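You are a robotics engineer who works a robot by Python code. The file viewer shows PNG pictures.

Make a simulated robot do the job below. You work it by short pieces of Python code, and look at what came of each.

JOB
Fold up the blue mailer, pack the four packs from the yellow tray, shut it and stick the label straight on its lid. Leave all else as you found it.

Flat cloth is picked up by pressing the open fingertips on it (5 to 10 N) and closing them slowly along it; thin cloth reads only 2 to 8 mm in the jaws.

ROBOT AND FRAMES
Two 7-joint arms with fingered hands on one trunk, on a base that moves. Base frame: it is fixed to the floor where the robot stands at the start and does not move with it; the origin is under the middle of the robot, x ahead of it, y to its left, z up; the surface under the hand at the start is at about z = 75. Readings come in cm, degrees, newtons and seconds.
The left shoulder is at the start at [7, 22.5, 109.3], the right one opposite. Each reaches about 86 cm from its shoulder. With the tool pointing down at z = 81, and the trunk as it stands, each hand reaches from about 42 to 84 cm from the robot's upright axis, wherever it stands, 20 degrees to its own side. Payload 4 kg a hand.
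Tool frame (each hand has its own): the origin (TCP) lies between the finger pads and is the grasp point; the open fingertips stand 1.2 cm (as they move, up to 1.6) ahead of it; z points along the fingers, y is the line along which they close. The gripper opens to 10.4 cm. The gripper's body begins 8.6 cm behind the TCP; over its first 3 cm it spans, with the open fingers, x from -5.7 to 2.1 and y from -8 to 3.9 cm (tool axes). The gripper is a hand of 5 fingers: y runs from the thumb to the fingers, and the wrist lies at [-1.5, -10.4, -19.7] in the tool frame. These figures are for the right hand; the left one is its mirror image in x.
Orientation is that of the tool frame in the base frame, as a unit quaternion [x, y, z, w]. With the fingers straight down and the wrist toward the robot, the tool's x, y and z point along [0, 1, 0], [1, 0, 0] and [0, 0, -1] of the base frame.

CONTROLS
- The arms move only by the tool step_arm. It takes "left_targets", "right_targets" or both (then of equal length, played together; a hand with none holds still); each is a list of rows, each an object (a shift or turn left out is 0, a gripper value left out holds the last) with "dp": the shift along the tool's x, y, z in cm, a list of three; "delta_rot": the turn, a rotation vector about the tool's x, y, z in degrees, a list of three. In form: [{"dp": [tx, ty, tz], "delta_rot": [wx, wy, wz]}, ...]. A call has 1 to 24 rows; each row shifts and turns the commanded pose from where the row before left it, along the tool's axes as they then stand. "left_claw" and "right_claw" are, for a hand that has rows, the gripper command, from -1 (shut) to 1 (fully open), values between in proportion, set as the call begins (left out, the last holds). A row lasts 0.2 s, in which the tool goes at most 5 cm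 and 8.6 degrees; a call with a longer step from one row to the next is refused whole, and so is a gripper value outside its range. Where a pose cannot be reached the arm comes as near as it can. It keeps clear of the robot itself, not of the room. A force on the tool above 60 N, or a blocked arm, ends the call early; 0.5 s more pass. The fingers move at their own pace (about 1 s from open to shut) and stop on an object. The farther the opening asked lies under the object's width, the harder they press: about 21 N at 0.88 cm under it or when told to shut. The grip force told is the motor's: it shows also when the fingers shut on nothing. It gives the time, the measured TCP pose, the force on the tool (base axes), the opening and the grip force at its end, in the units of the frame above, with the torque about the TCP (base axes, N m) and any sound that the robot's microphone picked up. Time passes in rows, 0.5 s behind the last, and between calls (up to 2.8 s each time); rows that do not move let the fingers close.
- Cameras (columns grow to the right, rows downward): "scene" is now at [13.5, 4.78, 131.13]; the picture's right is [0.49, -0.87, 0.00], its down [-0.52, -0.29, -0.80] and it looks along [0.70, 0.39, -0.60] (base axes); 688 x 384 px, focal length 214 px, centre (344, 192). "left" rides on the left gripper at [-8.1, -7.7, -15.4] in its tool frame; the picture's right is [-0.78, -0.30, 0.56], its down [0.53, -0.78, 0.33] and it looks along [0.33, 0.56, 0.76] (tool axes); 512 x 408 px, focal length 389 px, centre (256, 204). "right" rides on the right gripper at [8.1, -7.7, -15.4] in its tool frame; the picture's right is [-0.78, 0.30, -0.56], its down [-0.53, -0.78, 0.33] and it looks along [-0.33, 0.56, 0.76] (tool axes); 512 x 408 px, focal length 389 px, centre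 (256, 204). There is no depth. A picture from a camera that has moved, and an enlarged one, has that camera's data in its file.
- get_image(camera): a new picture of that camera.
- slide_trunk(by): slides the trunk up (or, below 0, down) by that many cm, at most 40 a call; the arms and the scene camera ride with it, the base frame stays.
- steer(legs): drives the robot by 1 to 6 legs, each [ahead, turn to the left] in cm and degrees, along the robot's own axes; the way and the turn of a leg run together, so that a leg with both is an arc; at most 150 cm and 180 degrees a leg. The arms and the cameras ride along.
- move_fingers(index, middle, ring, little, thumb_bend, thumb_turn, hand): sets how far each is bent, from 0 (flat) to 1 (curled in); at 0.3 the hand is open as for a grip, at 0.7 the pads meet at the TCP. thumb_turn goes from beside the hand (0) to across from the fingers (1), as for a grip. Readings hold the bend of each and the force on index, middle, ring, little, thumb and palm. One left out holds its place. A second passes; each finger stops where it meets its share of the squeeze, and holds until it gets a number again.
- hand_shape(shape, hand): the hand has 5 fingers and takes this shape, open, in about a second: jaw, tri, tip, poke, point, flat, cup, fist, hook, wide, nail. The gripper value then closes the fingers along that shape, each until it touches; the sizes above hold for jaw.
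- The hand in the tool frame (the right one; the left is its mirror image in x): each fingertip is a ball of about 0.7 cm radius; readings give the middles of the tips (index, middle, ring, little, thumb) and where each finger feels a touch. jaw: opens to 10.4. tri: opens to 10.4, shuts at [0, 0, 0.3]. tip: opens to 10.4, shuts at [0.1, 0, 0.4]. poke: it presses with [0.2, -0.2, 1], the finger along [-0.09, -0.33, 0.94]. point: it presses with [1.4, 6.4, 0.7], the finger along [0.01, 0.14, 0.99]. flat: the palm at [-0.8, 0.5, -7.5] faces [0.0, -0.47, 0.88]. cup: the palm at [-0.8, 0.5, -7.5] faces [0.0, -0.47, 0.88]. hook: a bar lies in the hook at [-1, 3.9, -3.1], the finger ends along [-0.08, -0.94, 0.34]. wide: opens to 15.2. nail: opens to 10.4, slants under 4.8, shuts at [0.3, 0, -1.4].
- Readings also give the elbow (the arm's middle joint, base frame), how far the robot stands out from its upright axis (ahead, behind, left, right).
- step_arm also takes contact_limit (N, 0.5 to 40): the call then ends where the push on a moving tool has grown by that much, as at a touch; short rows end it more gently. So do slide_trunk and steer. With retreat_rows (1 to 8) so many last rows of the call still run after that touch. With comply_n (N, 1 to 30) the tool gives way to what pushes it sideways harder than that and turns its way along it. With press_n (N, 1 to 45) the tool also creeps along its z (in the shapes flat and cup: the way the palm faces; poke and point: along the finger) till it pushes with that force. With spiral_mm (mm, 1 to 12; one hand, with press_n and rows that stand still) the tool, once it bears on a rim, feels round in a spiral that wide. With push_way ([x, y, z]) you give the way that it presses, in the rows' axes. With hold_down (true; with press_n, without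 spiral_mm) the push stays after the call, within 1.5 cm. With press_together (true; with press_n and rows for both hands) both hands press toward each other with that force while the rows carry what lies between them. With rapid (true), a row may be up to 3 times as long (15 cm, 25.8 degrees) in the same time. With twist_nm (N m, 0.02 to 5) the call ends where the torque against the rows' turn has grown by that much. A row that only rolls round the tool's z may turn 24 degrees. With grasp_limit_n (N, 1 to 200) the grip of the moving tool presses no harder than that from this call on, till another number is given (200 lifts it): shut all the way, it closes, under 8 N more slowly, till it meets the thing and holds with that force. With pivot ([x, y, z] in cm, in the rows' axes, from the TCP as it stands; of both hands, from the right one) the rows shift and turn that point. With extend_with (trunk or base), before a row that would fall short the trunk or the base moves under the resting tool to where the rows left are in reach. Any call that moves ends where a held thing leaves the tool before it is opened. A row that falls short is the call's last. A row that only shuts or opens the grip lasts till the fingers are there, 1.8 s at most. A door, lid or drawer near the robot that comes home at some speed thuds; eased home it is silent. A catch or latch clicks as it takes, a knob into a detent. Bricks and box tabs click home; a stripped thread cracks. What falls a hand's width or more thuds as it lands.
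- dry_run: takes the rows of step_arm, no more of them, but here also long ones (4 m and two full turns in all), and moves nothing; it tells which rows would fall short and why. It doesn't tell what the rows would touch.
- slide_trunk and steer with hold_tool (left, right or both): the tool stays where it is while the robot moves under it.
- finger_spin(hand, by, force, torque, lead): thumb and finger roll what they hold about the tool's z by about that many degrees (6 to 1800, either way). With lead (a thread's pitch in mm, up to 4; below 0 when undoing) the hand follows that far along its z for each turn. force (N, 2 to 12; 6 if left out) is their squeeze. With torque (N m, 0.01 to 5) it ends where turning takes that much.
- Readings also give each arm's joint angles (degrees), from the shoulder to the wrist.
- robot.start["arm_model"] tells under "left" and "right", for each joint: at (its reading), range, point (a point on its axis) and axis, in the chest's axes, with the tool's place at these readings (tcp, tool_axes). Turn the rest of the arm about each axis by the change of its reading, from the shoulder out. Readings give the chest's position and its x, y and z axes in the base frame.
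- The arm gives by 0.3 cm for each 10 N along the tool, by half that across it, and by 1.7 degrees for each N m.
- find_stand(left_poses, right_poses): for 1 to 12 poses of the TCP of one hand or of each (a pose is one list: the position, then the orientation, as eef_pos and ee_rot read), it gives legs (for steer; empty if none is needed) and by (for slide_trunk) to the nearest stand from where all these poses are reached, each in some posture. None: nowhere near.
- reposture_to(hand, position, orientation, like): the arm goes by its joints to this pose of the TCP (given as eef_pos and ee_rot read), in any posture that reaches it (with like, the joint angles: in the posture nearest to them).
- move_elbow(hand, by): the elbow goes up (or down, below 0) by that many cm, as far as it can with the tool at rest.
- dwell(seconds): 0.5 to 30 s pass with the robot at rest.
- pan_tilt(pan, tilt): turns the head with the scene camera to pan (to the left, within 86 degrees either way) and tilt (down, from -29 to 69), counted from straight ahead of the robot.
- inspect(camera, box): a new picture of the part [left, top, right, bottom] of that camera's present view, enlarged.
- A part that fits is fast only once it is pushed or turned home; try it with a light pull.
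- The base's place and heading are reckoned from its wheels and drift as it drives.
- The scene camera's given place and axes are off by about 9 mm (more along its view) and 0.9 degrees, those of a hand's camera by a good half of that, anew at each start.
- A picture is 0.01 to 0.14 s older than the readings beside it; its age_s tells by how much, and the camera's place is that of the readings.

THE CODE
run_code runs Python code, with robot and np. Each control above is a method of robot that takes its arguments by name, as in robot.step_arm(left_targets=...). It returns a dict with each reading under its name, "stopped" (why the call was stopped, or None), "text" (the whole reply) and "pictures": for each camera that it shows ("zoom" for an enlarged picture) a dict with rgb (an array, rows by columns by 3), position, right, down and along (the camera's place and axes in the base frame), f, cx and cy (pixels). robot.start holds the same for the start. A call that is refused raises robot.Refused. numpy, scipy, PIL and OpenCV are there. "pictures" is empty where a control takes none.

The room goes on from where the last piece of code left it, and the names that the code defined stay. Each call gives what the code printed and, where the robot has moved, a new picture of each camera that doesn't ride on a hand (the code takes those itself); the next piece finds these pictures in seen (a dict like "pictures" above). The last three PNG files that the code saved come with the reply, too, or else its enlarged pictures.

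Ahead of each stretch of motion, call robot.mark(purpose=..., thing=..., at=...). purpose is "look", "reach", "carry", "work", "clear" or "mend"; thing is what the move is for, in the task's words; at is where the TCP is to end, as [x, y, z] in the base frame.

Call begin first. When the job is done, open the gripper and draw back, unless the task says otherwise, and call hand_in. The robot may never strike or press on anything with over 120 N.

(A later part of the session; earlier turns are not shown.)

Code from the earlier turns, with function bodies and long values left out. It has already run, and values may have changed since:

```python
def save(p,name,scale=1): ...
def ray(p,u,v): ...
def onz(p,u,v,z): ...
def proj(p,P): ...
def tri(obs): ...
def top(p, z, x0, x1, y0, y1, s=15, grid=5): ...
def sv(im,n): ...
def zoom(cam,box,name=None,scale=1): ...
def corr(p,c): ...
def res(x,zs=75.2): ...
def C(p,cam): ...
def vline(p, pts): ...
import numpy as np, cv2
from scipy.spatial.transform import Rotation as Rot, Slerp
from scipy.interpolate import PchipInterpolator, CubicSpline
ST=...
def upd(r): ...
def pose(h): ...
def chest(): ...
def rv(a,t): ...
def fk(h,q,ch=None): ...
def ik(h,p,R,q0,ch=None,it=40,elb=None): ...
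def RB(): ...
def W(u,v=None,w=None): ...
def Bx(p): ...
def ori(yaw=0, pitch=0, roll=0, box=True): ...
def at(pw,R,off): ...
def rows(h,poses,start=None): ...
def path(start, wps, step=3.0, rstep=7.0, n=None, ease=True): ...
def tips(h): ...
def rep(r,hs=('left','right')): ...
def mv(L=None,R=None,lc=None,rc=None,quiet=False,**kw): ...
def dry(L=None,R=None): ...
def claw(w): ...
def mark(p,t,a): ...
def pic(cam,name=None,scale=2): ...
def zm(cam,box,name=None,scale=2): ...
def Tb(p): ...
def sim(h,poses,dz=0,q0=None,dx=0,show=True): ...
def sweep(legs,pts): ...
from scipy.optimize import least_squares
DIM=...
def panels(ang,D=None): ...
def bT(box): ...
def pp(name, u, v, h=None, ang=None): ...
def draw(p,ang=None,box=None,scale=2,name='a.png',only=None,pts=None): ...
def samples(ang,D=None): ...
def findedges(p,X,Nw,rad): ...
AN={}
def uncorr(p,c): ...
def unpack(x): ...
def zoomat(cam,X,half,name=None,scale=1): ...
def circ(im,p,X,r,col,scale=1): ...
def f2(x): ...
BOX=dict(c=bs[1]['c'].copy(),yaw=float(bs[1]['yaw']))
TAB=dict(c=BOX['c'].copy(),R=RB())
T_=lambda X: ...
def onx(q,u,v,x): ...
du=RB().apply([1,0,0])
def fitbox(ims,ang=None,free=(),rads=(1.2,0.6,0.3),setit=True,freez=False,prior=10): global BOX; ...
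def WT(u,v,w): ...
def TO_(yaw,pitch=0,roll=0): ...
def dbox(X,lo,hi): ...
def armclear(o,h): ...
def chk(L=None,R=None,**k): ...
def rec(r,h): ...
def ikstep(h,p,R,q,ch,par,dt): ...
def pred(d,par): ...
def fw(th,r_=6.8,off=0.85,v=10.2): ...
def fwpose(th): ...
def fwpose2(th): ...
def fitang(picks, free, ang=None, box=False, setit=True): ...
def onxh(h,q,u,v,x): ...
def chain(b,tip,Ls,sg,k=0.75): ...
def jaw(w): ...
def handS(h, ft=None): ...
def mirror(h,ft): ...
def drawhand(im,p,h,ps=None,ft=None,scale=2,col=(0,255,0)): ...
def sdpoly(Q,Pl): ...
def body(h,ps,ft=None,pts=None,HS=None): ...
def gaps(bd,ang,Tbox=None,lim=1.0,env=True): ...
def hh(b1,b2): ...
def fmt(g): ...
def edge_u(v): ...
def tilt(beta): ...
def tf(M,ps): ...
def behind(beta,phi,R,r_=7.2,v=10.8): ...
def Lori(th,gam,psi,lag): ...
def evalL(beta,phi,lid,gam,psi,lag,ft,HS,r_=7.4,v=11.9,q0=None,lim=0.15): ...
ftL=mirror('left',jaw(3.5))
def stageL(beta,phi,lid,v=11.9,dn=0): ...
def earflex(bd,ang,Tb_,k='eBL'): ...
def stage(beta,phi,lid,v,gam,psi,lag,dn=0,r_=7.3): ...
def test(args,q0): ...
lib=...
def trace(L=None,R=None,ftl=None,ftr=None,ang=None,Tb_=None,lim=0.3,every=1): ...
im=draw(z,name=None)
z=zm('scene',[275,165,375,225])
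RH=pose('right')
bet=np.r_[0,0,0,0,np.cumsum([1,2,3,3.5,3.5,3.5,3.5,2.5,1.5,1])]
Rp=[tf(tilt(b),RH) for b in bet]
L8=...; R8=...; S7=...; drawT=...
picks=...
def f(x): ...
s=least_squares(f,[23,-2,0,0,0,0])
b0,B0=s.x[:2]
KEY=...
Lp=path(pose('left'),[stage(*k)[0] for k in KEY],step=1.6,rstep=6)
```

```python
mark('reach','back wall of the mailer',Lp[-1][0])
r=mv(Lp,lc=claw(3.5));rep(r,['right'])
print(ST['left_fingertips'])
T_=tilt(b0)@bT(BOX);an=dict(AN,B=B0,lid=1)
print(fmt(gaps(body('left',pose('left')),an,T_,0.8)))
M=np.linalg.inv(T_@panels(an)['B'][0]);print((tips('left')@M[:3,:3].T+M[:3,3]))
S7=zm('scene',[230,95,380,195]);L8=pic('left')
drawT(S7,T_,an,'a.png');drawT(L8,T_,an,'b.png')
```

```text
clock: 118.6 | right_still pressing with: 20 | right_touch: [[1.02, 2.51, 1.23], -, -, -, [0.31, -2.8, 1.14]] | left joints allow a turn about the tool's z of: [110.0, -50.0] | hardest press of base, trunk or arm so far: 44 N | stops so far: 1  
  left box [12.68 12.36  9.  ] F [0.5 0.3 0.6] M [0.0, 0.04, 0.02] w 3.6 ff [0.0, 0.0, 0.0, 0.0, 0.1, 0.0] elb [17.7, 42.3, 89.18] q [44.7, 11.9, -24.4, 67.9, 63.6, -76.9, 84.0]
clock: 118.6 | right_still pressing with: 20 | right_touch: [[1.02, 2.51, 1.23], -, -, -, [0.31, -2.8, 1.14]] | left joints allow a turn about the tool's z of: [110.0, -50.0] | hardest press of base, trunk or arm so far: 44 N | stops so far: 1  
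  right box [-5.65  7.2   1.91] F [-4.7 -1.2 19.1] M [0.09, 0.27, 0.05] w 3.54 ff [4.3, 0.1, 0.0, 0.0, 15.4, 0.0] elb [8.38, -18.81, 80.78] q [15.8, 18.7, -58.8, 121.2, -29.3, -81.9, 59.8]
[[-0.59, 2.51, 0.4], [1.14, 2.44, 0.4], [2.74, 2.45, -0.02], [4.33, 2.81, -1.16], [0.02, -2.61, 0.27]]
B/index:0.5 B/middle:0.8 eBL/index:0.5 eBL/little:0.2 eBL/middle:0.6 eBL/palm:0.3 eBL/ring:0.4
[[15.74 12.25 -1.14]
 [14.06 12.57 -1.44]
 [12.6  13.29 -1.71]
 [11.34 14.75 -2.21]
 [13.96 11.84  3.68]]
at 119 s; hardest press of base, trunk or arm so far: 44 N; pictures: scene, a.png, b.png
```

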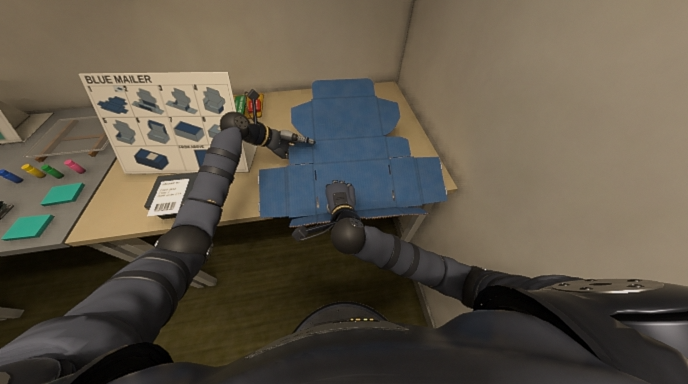

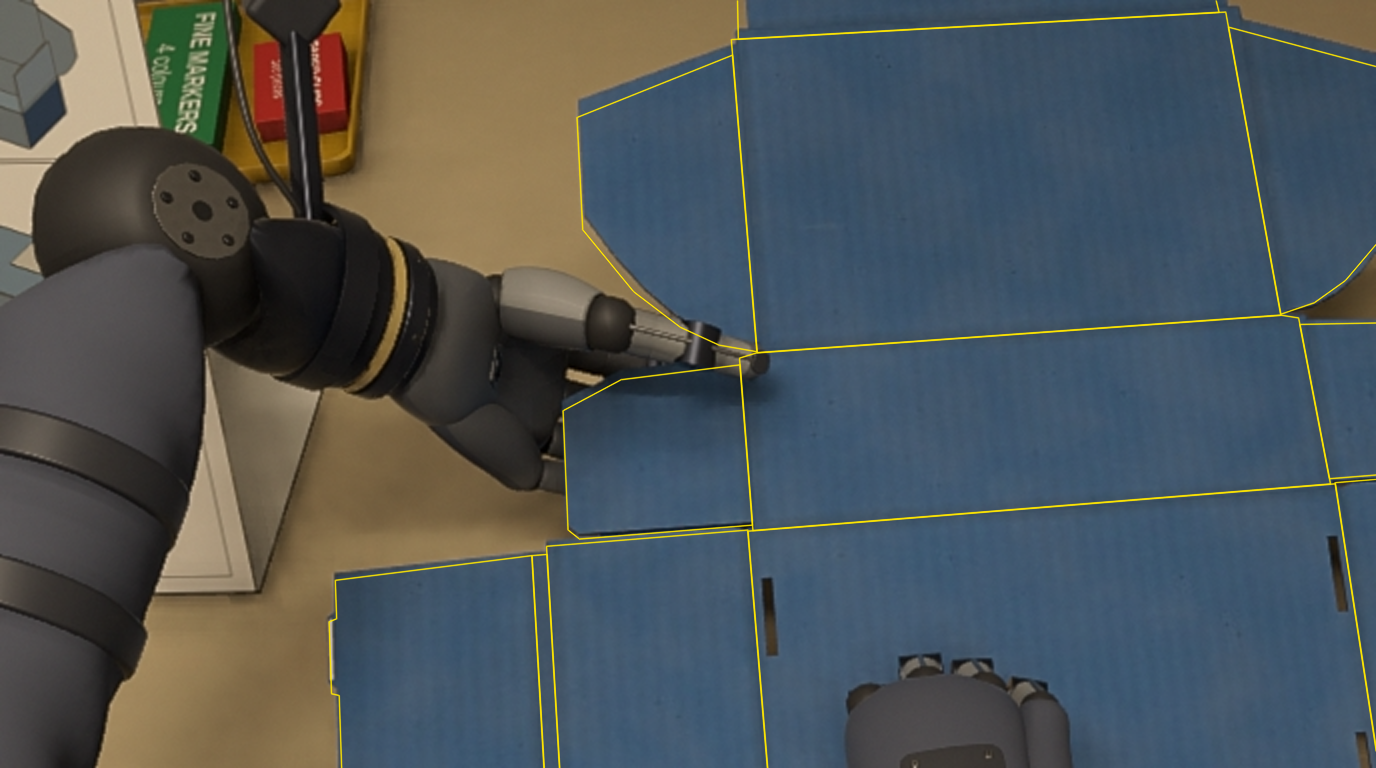

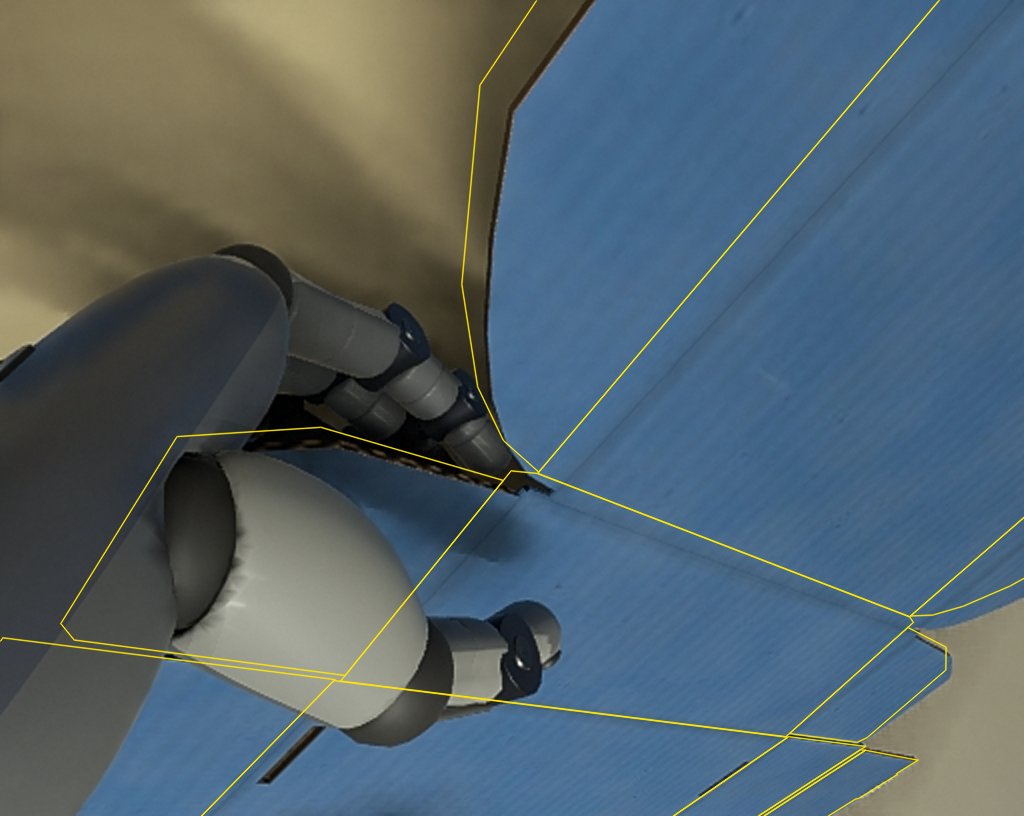

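```python
lib=lib.replace("def mv(L=None,R=None,lc=None,rc=None,quiet=False,**kw):","def mv(L=None,R=None,lc=None,rc=None,quiet=False,keep='',**kw):").replace("rl=rows('left',L) if L else None;rr=rows('right',R) if R else None","rl=rows('left',L,pose('left') if 'l' in keep else None) if L else None;rr=rows('right',R,pose('right') if 'r' in keep else None) if R else None")
open('lib.py','w').write(lib);exec(lib)
ftL=np.array([[-0.59,2.48,0.42],[1.12,2.44,0.42],[2.76,2.45,-0.02],[4.33,2.75,-1.18],[0,-2.55,0.3]]);HSL=handS('left',ftL)
bnow=26.0
s_=np.array([0,2,5,8,11,14,17,20]);BE=[26,26,21,13,6,0,0,0];PH=[-6,1,12,26,39,51,62,70]
fB=PchipInterpolator(s_,BE);fP=PchipInterpolator(s_,PH);Lp=[];Rp=[];RN=pose('right');thumb=np.array(ST['right_fingertips'][4]);SS=[]
for i in range(1,21):
    b,ph=float(fB(i)),float(fP(i));th=b+ph;SS.append((b,ph))
    Lp.append(stage(b,ph,0,np.interp(i,[0,3],[12.0,11.7]),np.interp(th,[20,35,47,55,70],[-8,-11,-11,-9,-2]),np.interp(th,[20,47,70],[12,14,19]),np.interp(th,[20,47,70],[-12,-12,-8]),0,np.interp(i,[0,3],[7.3,7.0]))[0])
    k=min(1,i/4);p,R_=tf(tilt(b-bnow),RN);pt=p+R_.apply(thumb)
    R2=Rot.from_rotvec(TAB['R'].apply([0,1,0])*np.radians(4*k))*R_
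    Rp.append((pt-R2.apply(thumb)+R2.apply([0,0,0.2*k]),R2))
print(Bx(Rp[-1][0]),(ori(0).inv()*Rp[-1][1]).as_rotvec(degrees=True))
trace(Lp,Rp,ftL,None,lambda i:dict(AN,B=SS[i][1],lid=0),lambda i:tilt(SS[i][0])@bT(BOX),0.05,3)
if dry(Lp,Rp):
    mark('work','back wall of the mailer: fold it up',Lp[-1][0])
    r=mv(Lp,Rp,keep='r')
    AN['B']=70
    S7=zm('scene',[220,70,460,250]);L8=pic('left');R8=pic('right')
    for p,n in((S7,'a.png'),(L8,'b.png'),(R8,'c.png')): draw(p,name=n)
```

```text
[-4.85  7.22  1.45] [ 5.9  -0.09 -1.76]
left dz 0 maxerr 0.0 0.0 q [ 27.  18. -26.  85.  69. -45.  43.] elbowT [-48.  43.   9.] wristT [-20.  31.  14.] elbow v range 40.0 43.0
right dz 0 maxerr 0.0 0.0 q [  26.   10.  -45.  112.    4. -101.   46.] elbowT [-49. -16.   8.] wristT [-33.   6.  22.] elbow v range -21.0 -16.0
   0  L: B/index:0.0 eBL/little:-0.4 eBL/ring:-0.2 R: F/thumb:-0.5
   3  L: B/index:0.0 eBL/index:-0.1 eBL/little:-0.7 eBL/middle:-0.3 eBL/palm:0.0 eBL/ring:-0.5 R: base/index:-0.1 F/thumb:-0.4
   6  L: B/index:0.0 eBL/index:-0.2 eBL/little:-0.8 eBL/middle:-0.4 eBL/ring:-0.6 R: base/index:-0.1 F/thumb:-0.4
   9  L: B/index:0.0 eBL/index:-0.1 eBL/little:-0.8 eBL/middle:-0.4 eBL/ring:-0.6 R: base/index:-0.1 F/thumb:-0.4
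   12  L: B/index:0.0 eBL/index:-0.1 eBL/little:-0.8 eBL/middle:-0.3 eBL/ring:-0.6 R: base/index:-0.1 F/thumb:-0.4 TABLE/index:0.2 TABLE/middle:0.3
   15  L: B/index:0.0 eBL/little:-0.5 eBL/ring:-0.3 R: base/index:-0.1 F/thumb:-0.4 TABLE/index:0.1 TABLE/middle:0.2
   18  L: B/index:0.0 eBL/little:-0.0 eBL/palm:-0.0 R: base/index:-0.1 F/thumb:-0.4 TABLE/index:0.1 TABLE/middle:0.2
   19  L: B/index:0.0 eBL/palm:0.0 R: base/index:-0.1 F/thumb:-0.4 TABLE/index:0.1 TABLE/middle:0.2
    right clear {'wall': 7.7, 'table': 16.6, 'stand': 39.0, 'card': 39.7}
dry: every row is in reach
clock: 123.0 | left_touch: [[-0.78, 1.99, 0.42], -, -, -, -] | right_touch: [[0.82, 2.27, 1.2], [-0.83, 2.26, 1.16], -, -, -] | left joints allow a turn about the tool's z of: [90.0, -120.0] | right joints allow a turn about the tool's z of: [30.0, -230.0] | hardest press of base, trunk or arm so far: 44 N | stops so far: 1  
  left box [ 8.91 12.34  6.57] F [ 5.   1.1 -0.9] M [-0.02, 0.02, 0.05] w 3.52 ff [4.4, 0.0, 0.1, 0.1, 0.0, 0.0] elb [9.32, 44.61, 83.66] q [26.8, 18.0, -25.2, 84.6, 68.8, -46.1, 42.9]
  right box [-4.59  7.26  1.71] F [-6.7  0.  25.8] M [0.15, -0.49, 0.06] w 3.05 ff [17.5, 8.8, 0.0, 0.0, 0.1, 0.0] elb [15.07, -15.0, 83.11] q [28.4, 12.3, -48.2, 112.7, 5.3, -100.1, 49.6]
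at 123 s; hardest press of base, trunk or arm so far: 44 N; pictures: scene, a.png, b.png, c.png
```

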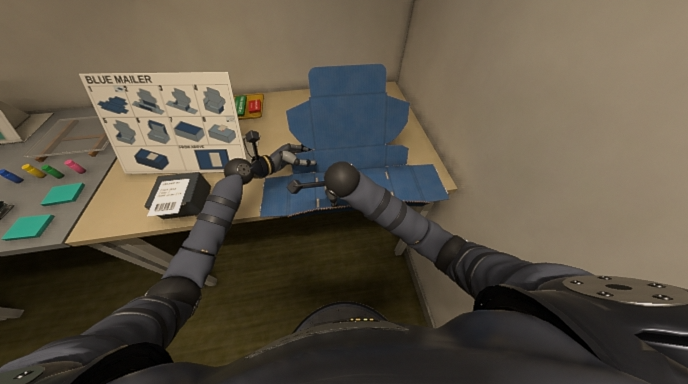

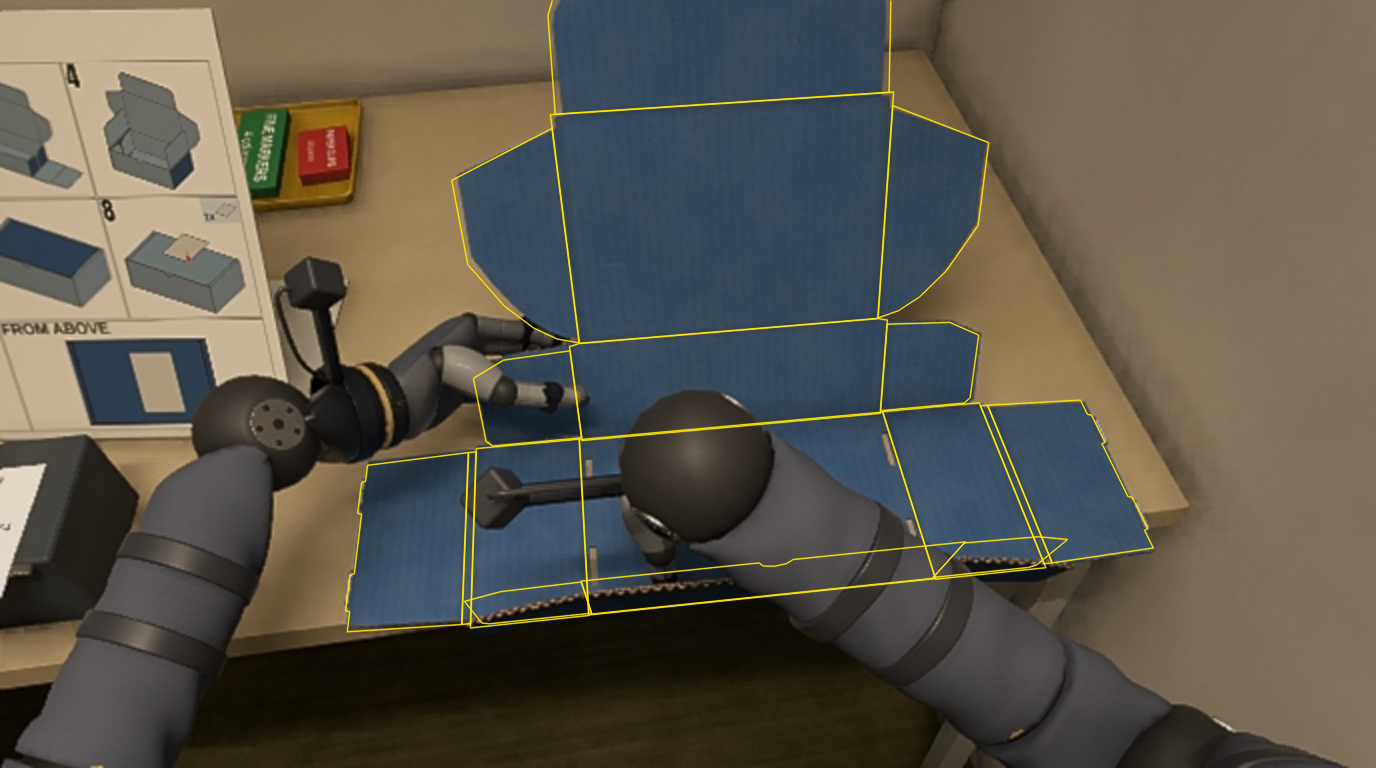

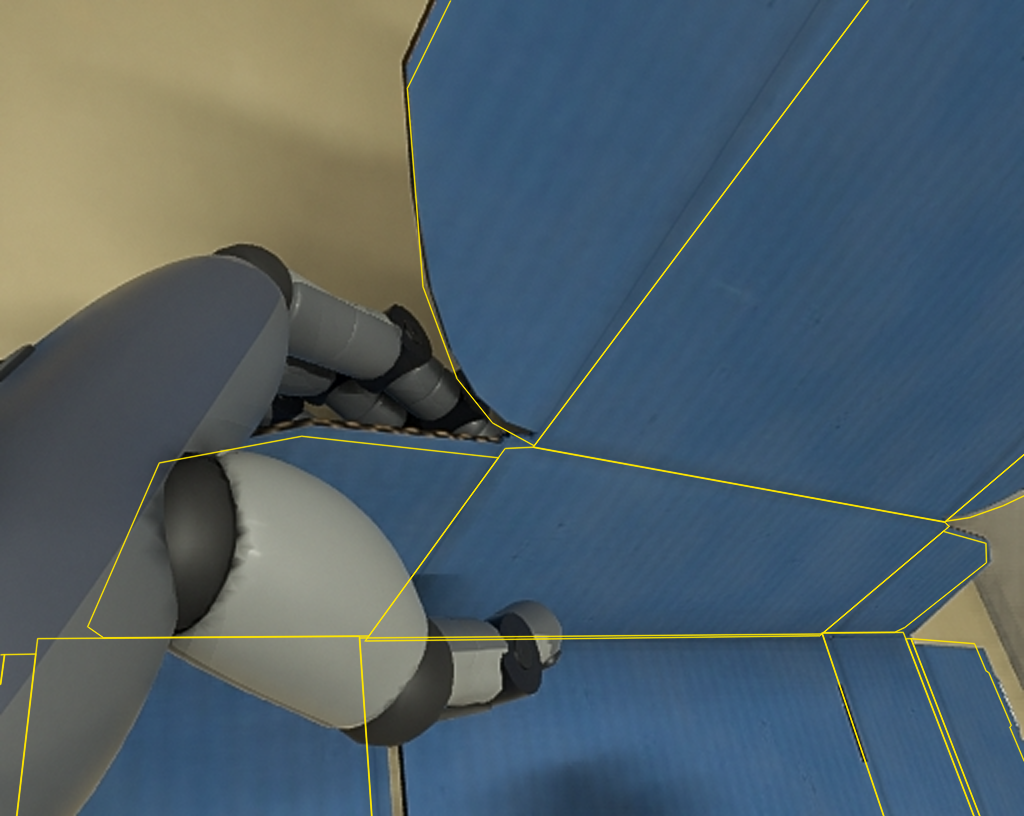

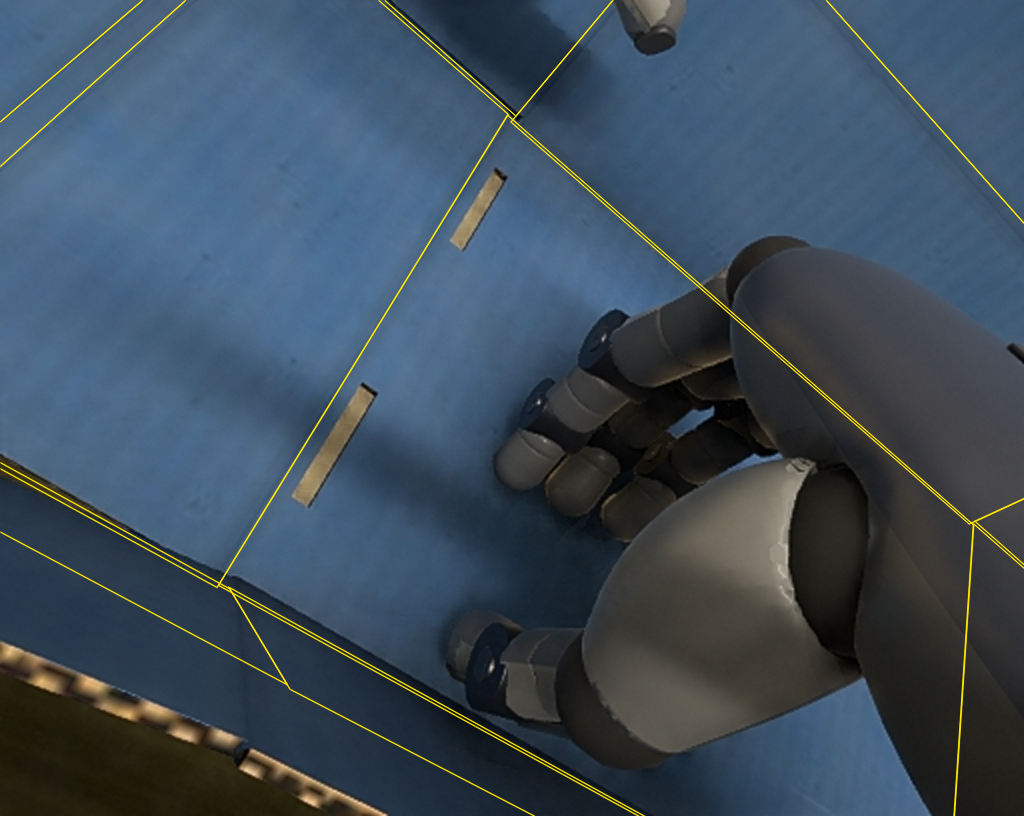

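```python
fitang([(R8,240,750,'F',-16.22,12.34)],['F'])
def bw(ph,lid=0,r_=7.0): return stage(0,ph,lid,11.7,np.interp(ph,[55,70,95,120,146],[-9,-2,10,25,42]),np.interp(ph,[55,70,95,146],[16,19,22,26]),np.interp(ph,[55,70,95,120],[-10,-8,-5,-3]),0,r_)[0]
PH=[73,79,86,93,100,107,113,118,121];Lp=[bw(p) for p in PH]
trace(Lp,None,ftL,None,lambda i:dict(AN,B=PH[i],lid=0),None,0.3,4)
if dry(Lp):
    r=mv(Lp);rep(r,['right'])
    AN['B']=120
    S7=zm('scene',[200,70,480,270]);L8=pic('left');R8=pic('right')
    for p,n in((S7,'a.png'),(L8,'b.png'),(R8,'c.png')): draw(p,name=n)
```

```text
{'F': np.float64(69.6)} shift [ 0.  0. -0.] res cm [0.11 0.07]
left dz 0 maxerr 0.0 0.0 q [ 24.  20. -23.  83.  94. -53. -18.] elbowT [-50.  44.   8.] wristT [-20.  34.  11.] elbow v range 43.0 44.0
   0  L: B/index:0.0 B/middle:0.2 eBL/index:0.2 eBL/little:0.2 eBL/middle:0.2 eBL/palm:0.1 R: base/middle:0.3 F/thumb:0.1 TABLE/middle:0.4
   4  L: B/index:0.0 B/middle:0.1 eBL/index:0.2 eBL/middle:0.1 R: base/middle:0.3 F/thumb:0.1 TABLE/middle:0.4
   8  L: B/index:0.0 B/middle:0.1 eBL/index:0.2 eBL/middle:0.1 R: base/middle:0.3 F/thumb:0.1 TABLE/middle:0.4
dry: every row is in reach
clock: 125.3 | left_touch: [[-0.63, 1.91, 0.63], -, -, -, -] | right_touch: [[1.03, 2.53, 1.23], [-1.12, 2.28, 1.21], -, -, -] | left joints allow a turn about the tool's z of: [80.0, -190.0] | hardest press of base, trunk or arm so far: 44 N | stops so far: 1  
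  left box [ 3.37 13.15  5.23] F [ 1.4 -0.5  2.8] M [-0.04, -0.05, 0.07] w 3.57 ff [2.7, 0.1, 0.1, 0.0, 0.0, 0.1] elb [7.52, 45.55, 83.27] q [23.8, 19.7, -22.1, 82.8, 93.6, -53.7, -18.6]
clock: 125.3 | left_touch: [[-0.63, 1.91, 0.63], -, -, -, -] | right_touch: [[1.03, 2.53, 1.23], [-1.12, 2.28, 1.21], -, -, -] | left joints allow a turn about the tool's z of: [80.0, -190.0] | hardest press of base, trunk or arm so far: 44 N | stops so far: 1  
  right box [-4.55  7.28  1.72] F [-3.1  0.7 24.7] M [0.29, -0.59, 0.04] w 3.29 ff [23.8, 0.7, 0.1, 0.0, 0.0, 0.0] elb [15.14, -14.96, 83.11] q [28.3, 12.2, -48.0, 112.6, 5.3, -100.0, 49.8]
at 125 s; hardest press of base, trunk or arm so far: 44 N; pictures: scene, a.png, b.png, c.png
```

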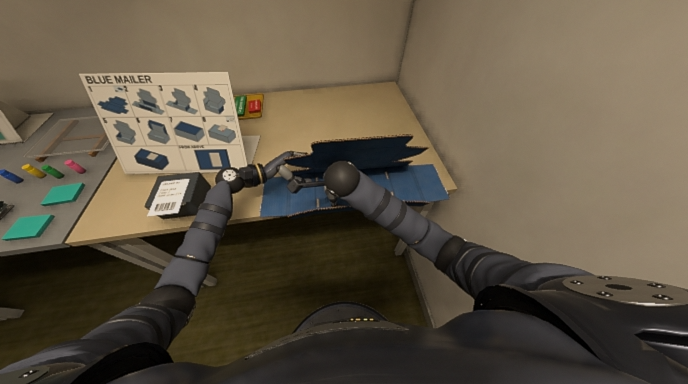

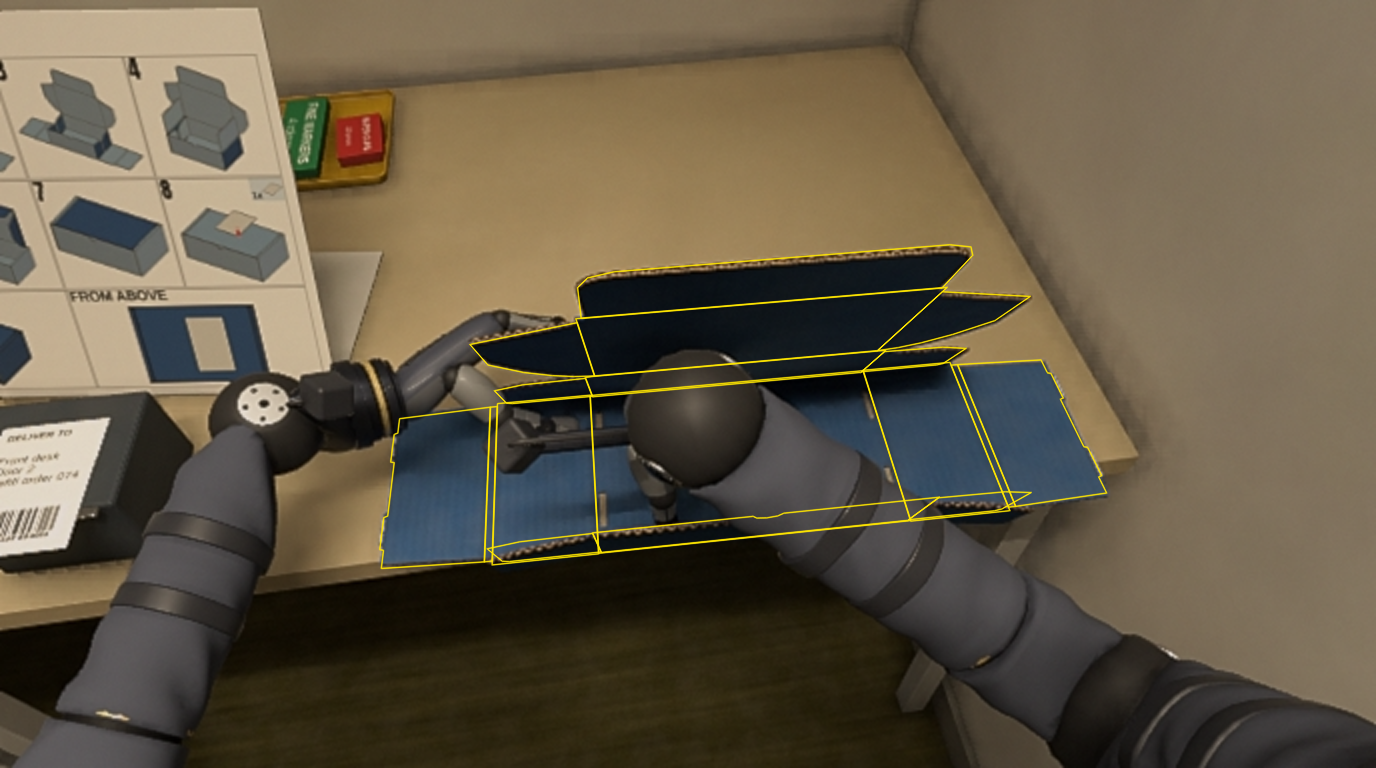

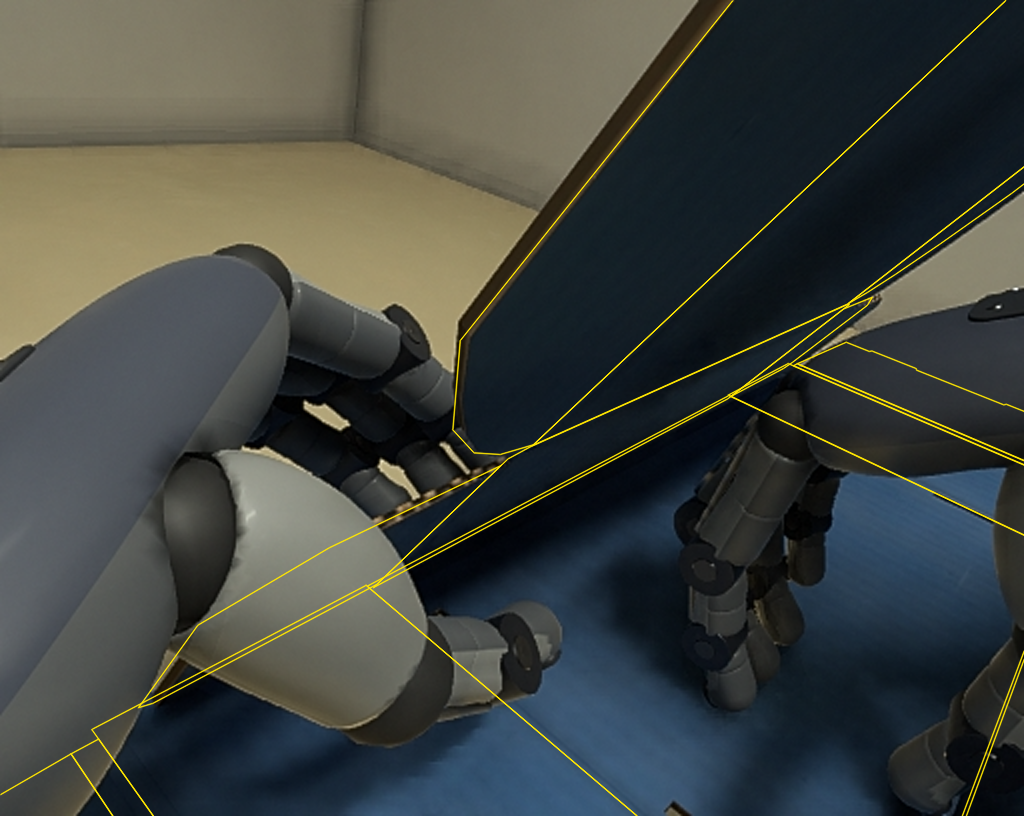

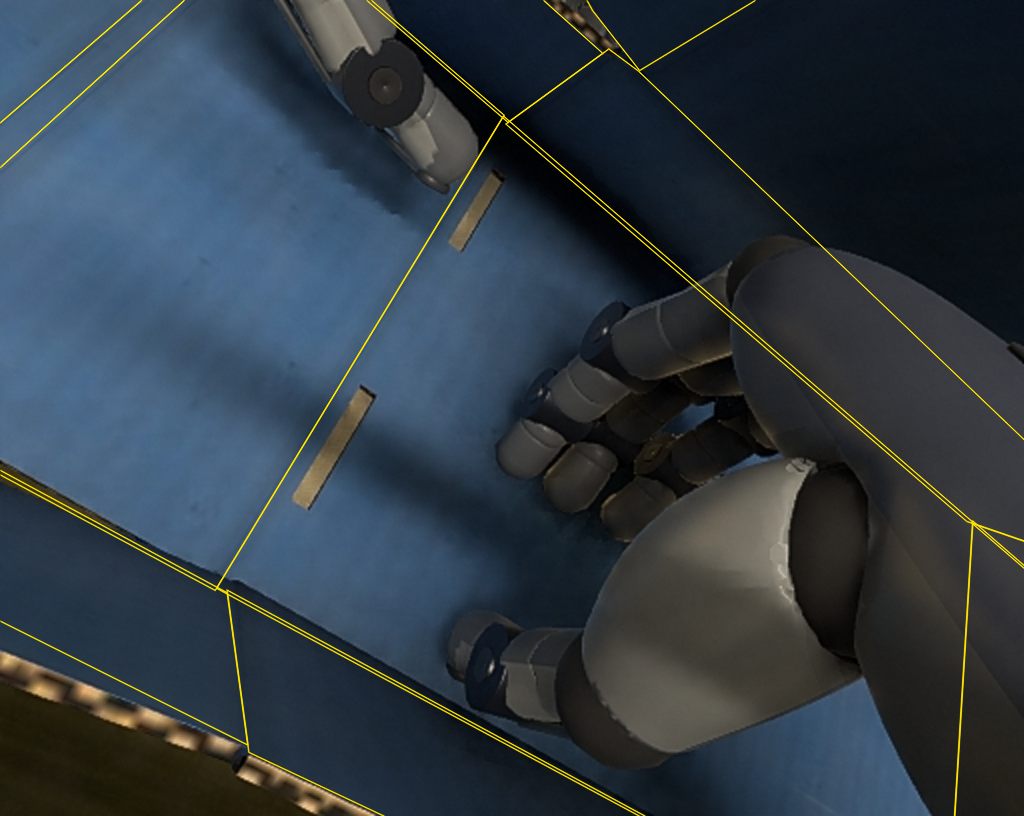

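```python
def cornerpx():
    z=zm('right',[90,350,160,406]);return z
zs=[cornerpx()];ts=[ST['clock']]
for dt in (5,10):
    r=upd(robot.dwell(seconds=dt));print(ST['clock'],ST['left_mean force'],ST['left_finger forces'],ST['right_mean force'],ST['right_eef_pos']);zs.append(cornerpx())
sv(np.hstack([draw(z,name=None,scale=1,only=['F']) for z in zs]),'a.png')
```

```text
130.3 [1.56, 0.03, 2.53] [2.1, 0.2, 0.0, 0.1, 0.1, 0.0] [-0.73, 0.91, 23.99] [36.57, 12.28, 76.65]
140.3 [1.41, 0.22, 1.6] [1.7, 0.3, 0.0, 0.1, 0.1, 0.1] [0.3, 1.13, 23.87] [36.59, 12.31, 76.69]
at 140 s; hardest press of base, trunk or arm so far: 44 N; pictures: scene, a.png
```

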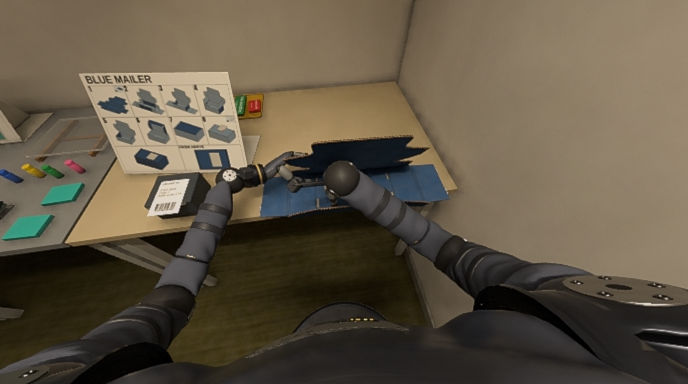

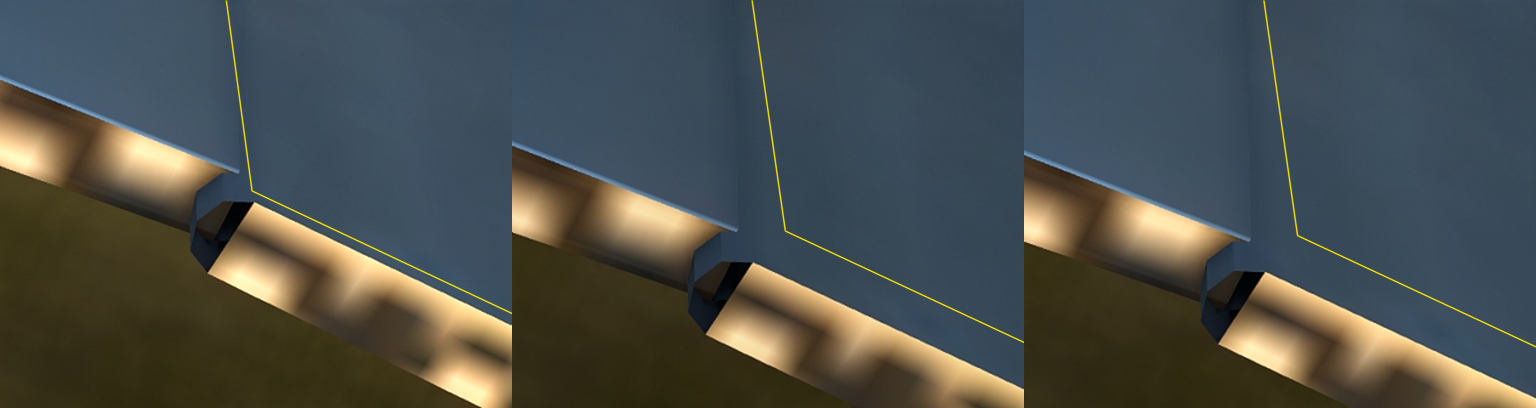

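```python
AN['F']=68.5
pr,Rr=pose('right');print(Bx(pr),(ori(0).inv()*Rr).as_rotvec(degrees=True))
for op,pit,du_ in((3.3,None,0),(0.8,2,0),(0.8,8,0),(0.8,12,0.3)):
    ps=(pr+du*du_,Rr if pit is None else TO_(0,pit));q,e,er,pts=ik('right',*ps,ST['right_joint angles']);bd=body('right',ps,jaw(op) if pit else None,pts)
    for B_ in(125,130,135,140): print(op,pit,B_,fmt(gaps(bd,dict(AN,B=B_),lim=0.35,env=False)))
```

```text
[-4.39  7.39  1.8 ] [ 4.12  0.38 -1.49]
3.3 None 125 
3.3 None 130 lid/index:0.3 lid/little:0.2 lid/middle:-0.5 lid/palm:-0.6 lid/ring:-0.3 lid/wrist:-0.3 tuck/forearm:-2.0 tuck/wrist:-1.7
3.3 None 135 lid/index:-0.9 lid/little:-1.0 lid/middle:-1.0 lid/palm:-1.4 lid/ring:-0.9 lid/wrist:-2.3 tuck/cam:-0.6 tuck/forearm:-3.9 tuck/wrist:-3.6
3.3 None 140 lid/index:-0.8 lid/little:-0.8 lid/middle:-0.9 lid/palm:-1.7 lid/ring:-0.9 lid/thenar:0.2 lid/wrist:-2.1 tuck/forearm:-3.5 tuck/wrist:-2.3
0.8 2 125 
0.8 2 130 lid/middle:-0.1 lid/palm:-0.1 lid/ring:0.2 tuck/forearm:0.3
0.8 2 135 lid/index:-0.5 lid/little:-0.6 lid/middle:-0.9 lid/palm:-1.4 lid/ring:-1.0 lid/wrist:-0.6 tuck/forearm:-2.5 tuck/wrist:-2.2
0.8 2 140 lid/index:-0.8 lid/little:-0.8 lid/middle:-0.8 lid/palm:-1.7 lid/ring:-0.9 lid/wrist:-2.1 tuck/cam:-1.2 tuck/forearm:-3.3 tuck/wrist:-3.4
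0.8 8 125 
0.8 8 130 
0.8 8 135 lid/index:-0.0 lid/little:-0.1 lid/middle:-0.9 lid/palm:-0.8 lid/ring:-0.6 tuck/forearm:-0.2 tuck/wrist:0.1
0.8 8 140 lid/index:-0.9 lid/little:-0.9 lid/middle:-1.0 lid/palm:-1.5 lid/ring:-0.9 lid/wrist:-0.7 tuck/forearm:-3.0 tuck/wrist:-2.7
0.8 12 125 base/thumb:0.3
0.8 12 130 base/thumb:0.3
0.8 12 135 base/thumb:0.3 lid/index:0.1 lid/little:0.1 lid/middle:-0.7 lid/palm:-0.6 lid/ring:-0.5
0.8 12 140 base/thumb:0.3 lid/index:-0.9 lid/little:-1.0 lid/middle:-1.0 lid/palm:-1.5 lid/ring:-0.9 lid/wrist:0.0 tuck/forearm:-1.6 tuck/wrist:-1.4
at 140 s; hardest press of base, trunk or arm so far: 44 N; pictures: none, as the robot has not moved
```

```python
ftc=jaw(1.2)
Rout=(W(-18,-3,2.5),ori(40,5))
Rp=path((pr,Rr),[(pr+[0,0,2.2]-du*0.2,TO_(0,0)),(W(-6.6,6,7.5),ori(5,6)),(W(-10,3.5,10.4),ori(15,8)),(W(-15,0,8.8),ori(30,8)),Rout],step=2.2)
n=len(Rp);PH=np.interp(np.arange(n),[0,3,n-1],[121,122,128]);Lp=[bw(p,0,np.interp(i,[0,2],[6.9,6.7])) for i,p in enumerate(PH)]
trace(Lp,Rp,ftL,ftc,lambda i:dict(AN,B=PH[i]),None,0.8,1)
q=sim('right',Rp,show=False)[-1]
for B_ in(135,142,150): print(B_,fmt(gaps(body('right',Rout,ftc,q[3]),dict(AN,B=B_),lim=2)),'| L',fmt(gaps(body('left',bw(B_,0,6.7),ftL),dict(AN,B=B_),lim=0.4)))
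dry(Lp,Rp)
```

```text
left dz 0 maxerr 0.0 0.0 q [ 24.  20. -23.  83.  94. -55. -24.] elbowT [-49.  44.   8.] wristT [-20.  34.  11.] elbow v range 43.0 44.0
right dz 0 maxerr 2.8 4.1 q [  5.  54. -40. 144.  26. -64.  27.] elbowT [-62. -38.  16.] wristT [-46. -11.  21.] elbow v range -38.0 -18.0
   0  L: B/index:0.0 B/middle:0.1 B/ring:0.8 eBL/index:0.2 eBL/middle:0.1 eBL/ring:0.3
   1  L: B/index:0.0 B/middle:0.1 B/ring:0.8 eBL/index:0.2 eBL/middle:0.1 eBL/ring:0.3
   2  L: B/index:0.0 B/middle:0.1 B/ring:0.8 eBL/index:0.2 eBL/middle:0.1 eBL/ring:0.3 R: lid/middle:0.7
   3  L: B/index:0.0 B/middle:0.1 B/ring:0.8 eBL/index:0.2 eBL/middle:0.1 eBL/ring:0.3
   4  L: B/index:0.0 B/middle:0.1 B/ring:0.8 eBL/index:0.2 eBL/middle:0.1 eBL/ring:0.3
   5  L: B/index:0.0 B/middle:0.1 eBL/index:0.2 eBL/middle:0.1 eBL/ring:0.3
   6  L: B/index:0.0 B/middle:0.1 eBL/index:0.2 eBL/middle:0.1 eBL/ring:0.3
   7  L: B/index:0.0 B/middle:0.1 eBL/index:0.2 eBL/middle:0.1 eBL/ring:0.4 R: WALL/forearm:1.3
   8  L: B/index:0.0 B/middle:0.1 eBL/index:0.2 eBL/middle:0.1 eBL/ring:0.4 R: WALL/forearm:-1.7
   9  L: B/index:0.0 B/middle:0.1 eBL/index:0.2 eBL/middle:0.1 eBL/ring:0.4 R: WALL/forearm:-4.0
   10  L: B/index:0.0 B/middle:0.1 eBL/index:0.2 eBL/middle:0.1 eBL/ring:0.4 R: WALL/forearm:-5.8
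   11  L: B/index:0.0 B/middle:0.1 eBL/index:0.2 eBL/middle:0.1 eBL/ring:0.4 R: WALL/forearm:-7.2
   12  L: B/index:0.0 B/middle:0.1 eBL/index:0.2 eBL/middle:0.1 eBL/ring:0.4 R: WALL/forearm:-8.1
   13  L: B/index:0.0 B/middle:0.1 eBL/index:0.2 eBL/middle:0.1 eBL/ring:0.4 R: WALL/forearm:-8.4
    right clear {'wall': -9.2, 'table': 16.9, 'stand': 39.3, 'card': 40.3}
135 F/little:1.1 F/ring:1.7 WALL/forearm:-8.4 | L B/index:0.0 B/middle:0.1 eBL/index:0.2 eBL/middle:0.1 eBL/ring:0.4
142 F/little:1.1 F/ring:1.7 WALL/forearm:-8.4 | L B/index:0.0 B/middle:0.1 eBL/index:0.2 eBL/middle:0.1
150 F/little:1.1 F/ring:1.7 lid/little:0.7 lid/middle:1.7 lid/palm:0.6 lid/ring:1.1 tuck/little:0.7 tuck/middle:1.3 tuck/palm:0.3 tuck/ring:1.0 tuck/wrist:0.3 WALL/forearm:-8.4 | L B/index:0.0 B/middle:0.1 eBL/index:0.2 eBL/middle:0.1 SL/thumb:0.4
dry: right hand would fall short: row 9, 10, 11 (row 9: joint 4 at its end (1 is at the shoulder); short by 1.7 cm and 4.0 degrees; another posture of the arm reaches the last pose; with extend_with the robot looks for a place from which the rows are in reach)
at 140 s; hardest press of base, trunk or arm so far: 44 N; pictures: scene
```

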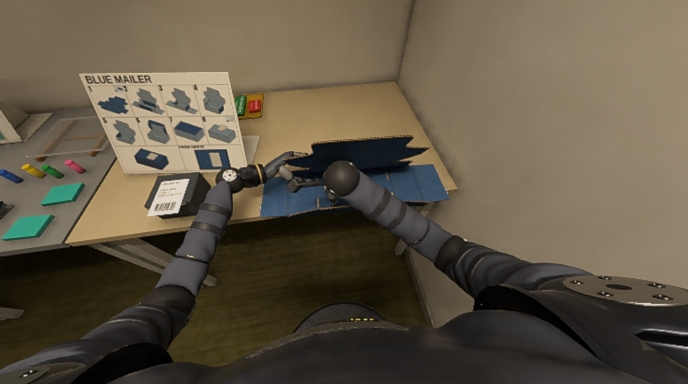

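```python
for v_,yw,pit in((8,0,5),(11,15,5),(11,0,10),(8,-15,5),(13,25,0)):
    Rout=(W(-17.2,v_,2.2),ori(yw,pit))
    Rp=path((pr,Rr),[(pr+[0,0,2.2]-du*0.2,TO_(0,0)),(W(-6.6,7.5,7.5),ori(0,5)),(W(-10,(7.5+v_)/2,10.2),ori(yw/2,5)),(W(-14.5,v_,8.8),ori(yw,pit)),Rout],step=2.2)
    o=sim('right',Rp);armclear(o,'right');q=o[-1]
    print(v_,yw,pit,fmt(gaps(body('right',Rout,ftc,q[3]),dict(AN,B=148),lim=2)),hh(body('right',Rout,ftc,q[3]),body('left',bw(148,0,6.7),ftL)));dry(None,Rp)
```

```text
right dz 0 maxerr 0.9 2.4 q [   1.    7.  -54.  133.  -29. -101.   44.] elbowT [-63. -14.   3.] wristT [-49.   7.  21.] elbow v range -18.0 -12.0
    right clear {'wall': 10.9, 'table': 16.9, 'stand': 39.2, 'card': 40.3}
8 0 5 F/middle:1.9 tuck/palm:1.9 ('index', 'thumb', 15.0)
dry: every row is in reach
right dz 0 maxerr 0.0 0.0 q [  19.   16.  -66.  132.  -10. -100.   52.] elbowT [-54. -19.   6.] wristT [-48.   7.  21.] elbow v range -19.0 -16.0
    right clear {'wall': 9.2, 'table': 16.9, 'stand': 39.3, 'card': 40.3}
11 15 5 F/little:1.5 F/middle:1.8 F/ring:1.4 lid/palm:2.0 tuck/palm:1.7 ('palm', 'cam', 12.6)
dry: every row is in reach
right dz 0 maxerr 0.6 1.5 q [   5.    6.  -62.  129.  -35. -100.   51.] elbowT [-61. -14.   3.] wristT [-50.  10.  20.] elbow v range -18.0 -11.0
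    right clear {'wall': 10.9, 'table': 16.9, 'stand': 39.3, 'card': 40.3}
11 0 10  ('palm', 'cam', 13.0)
dry: every row is in reach
right dz 0 maxerr 1.4 3.6 q [ -9.  -7. -49. 129. -48. -99.  42.] elbowT [-68.  -6.   4.] wristT [-49.  11.  21.] elbow v range -18.0 -4.0
    right clear {'wall': 10.9, 'table': 16.9, 'stand': 39.2, 'card': 40.3}
8 -15 5  ('cam', 'cam', 12.5)
dry: every row is in reach
right dz 0 maxerr 0.0 0.0 q [ 25.  15. -66. 129.   3. -99.  47.] elbowT [-51. -19.   7.] wristT [-45.   8.  22.] elbow v range -19.0 -16.0
    right clear {'wall': 9.7, 'table': 17.0, 'stand': 39.3, 'card': 40.4}
13 25 0 F/little:0.6 F/middle:1.7 F/ring:0.8 lid/little:1.6 lid/palm:1.2 lid/ring:1.7 tuck/little:1.7 tuck/palm:1.2 tuck/ring:1.9 tuck/wrist:0.3 eFL/little:1.6 eFL/middle:1.5 eFL/ring:0.9 dL/palm:1.5 dL/ring:1.7 ('index', 'cam', 10.4)
dry: every row is in reach
at 140 s; hardest press of base, trunk or arm so far: 44 N; pictures: scene
```

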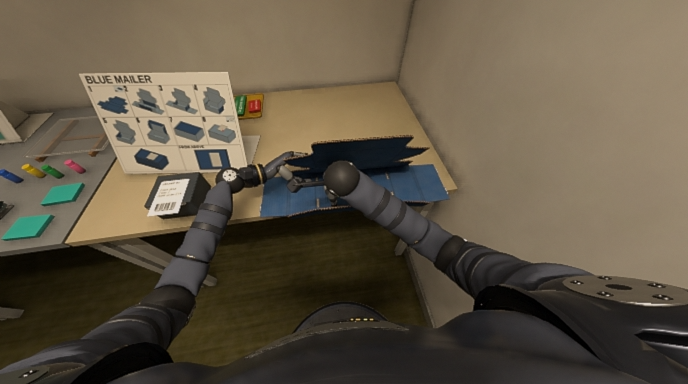

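```python
v_,yw,pit=11,13,5
Rout=(W(-17.2,v_,2.2),ori(yw,pit))
Rp=path((pr,Rr),[(pr+[0,0,2.2]-du*0.2,TO_(0,0)),(W(-6.6,7.5,7.5),ori(0,5)),(W(-10,(7.5+v_)/2,10.3),ori(yw/2,5)),(W(-14.5,v_,8.9),ori(yw,pit)),Rout],step=2.2)
n=len(Rp);PH=np.interp(np.arange(n),[0,3,6,n-1],[121,122,123,129]);Lp=[bw(p,0,np.interp(i,[0,2],[6.85,6.7])) for i,p in enumerate(PH)]
mark('clear','bottom of the mailer',Rout[0])
r=mv(Lp[:7],Rp[:7],rc=claw(1.2),keep='r');print(Tb(ST['right_elbow']))
if not r['stopped'] and Tb(ST['right_elbow'])[1]>-22 and sum(ST['left_finger forces'])>1:
    r=mv(Lp[7:],Rp[7:]);print(Tb(ST['right_elbow']))
AN['B']=128
S7=zm('scene',[200,90,480,290]);L8=pic('left');R8=pic('right')
for p,n in((S7,'a.png'),(L8,'b.png'),(R8,'c.png')): draw(p,name=n)
```

```text
clock: 142.8 | left joints allow a turn about the tool's z of: [80.0, -190.0] | right joints allow a turn about the tool's z of: [10.0, -260.0] | hardest press of base, trunk or arm so far: 44 N | stops so far: 1  
  left box [ 3.69 13.16  5.01] F [ 0.6 -0.1 -1.5] M [-0.04, 0.04, 0.0] w 3.54 ff [0.1, 0.0, 0.1, 0.0, 0.1, 0.3] elb [7.97, 45.31, 83.42] q [24.2, 19.6, -22.4, 82.3, 93.7, -54.4, -20.4]
  right box [-11.34   9.88   8.86] F [-0.4 -0.8  0.7] M [0.0, -0.02, -0.01] w 1.41 ff [0.0, 0.1, 0.1, 0.0, 0.1, 0.1] elb [15.72, -12.95, 83.37] q [29.8, 9.5, -56.0, 129.9, -1.0, -112.9, 49.8]
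[-47.08 -15.68   8.48]
at 143 s; hardest press of base, trunk or arm so far: 44 N; pictures: scene, a.png, b.png, c.png
```

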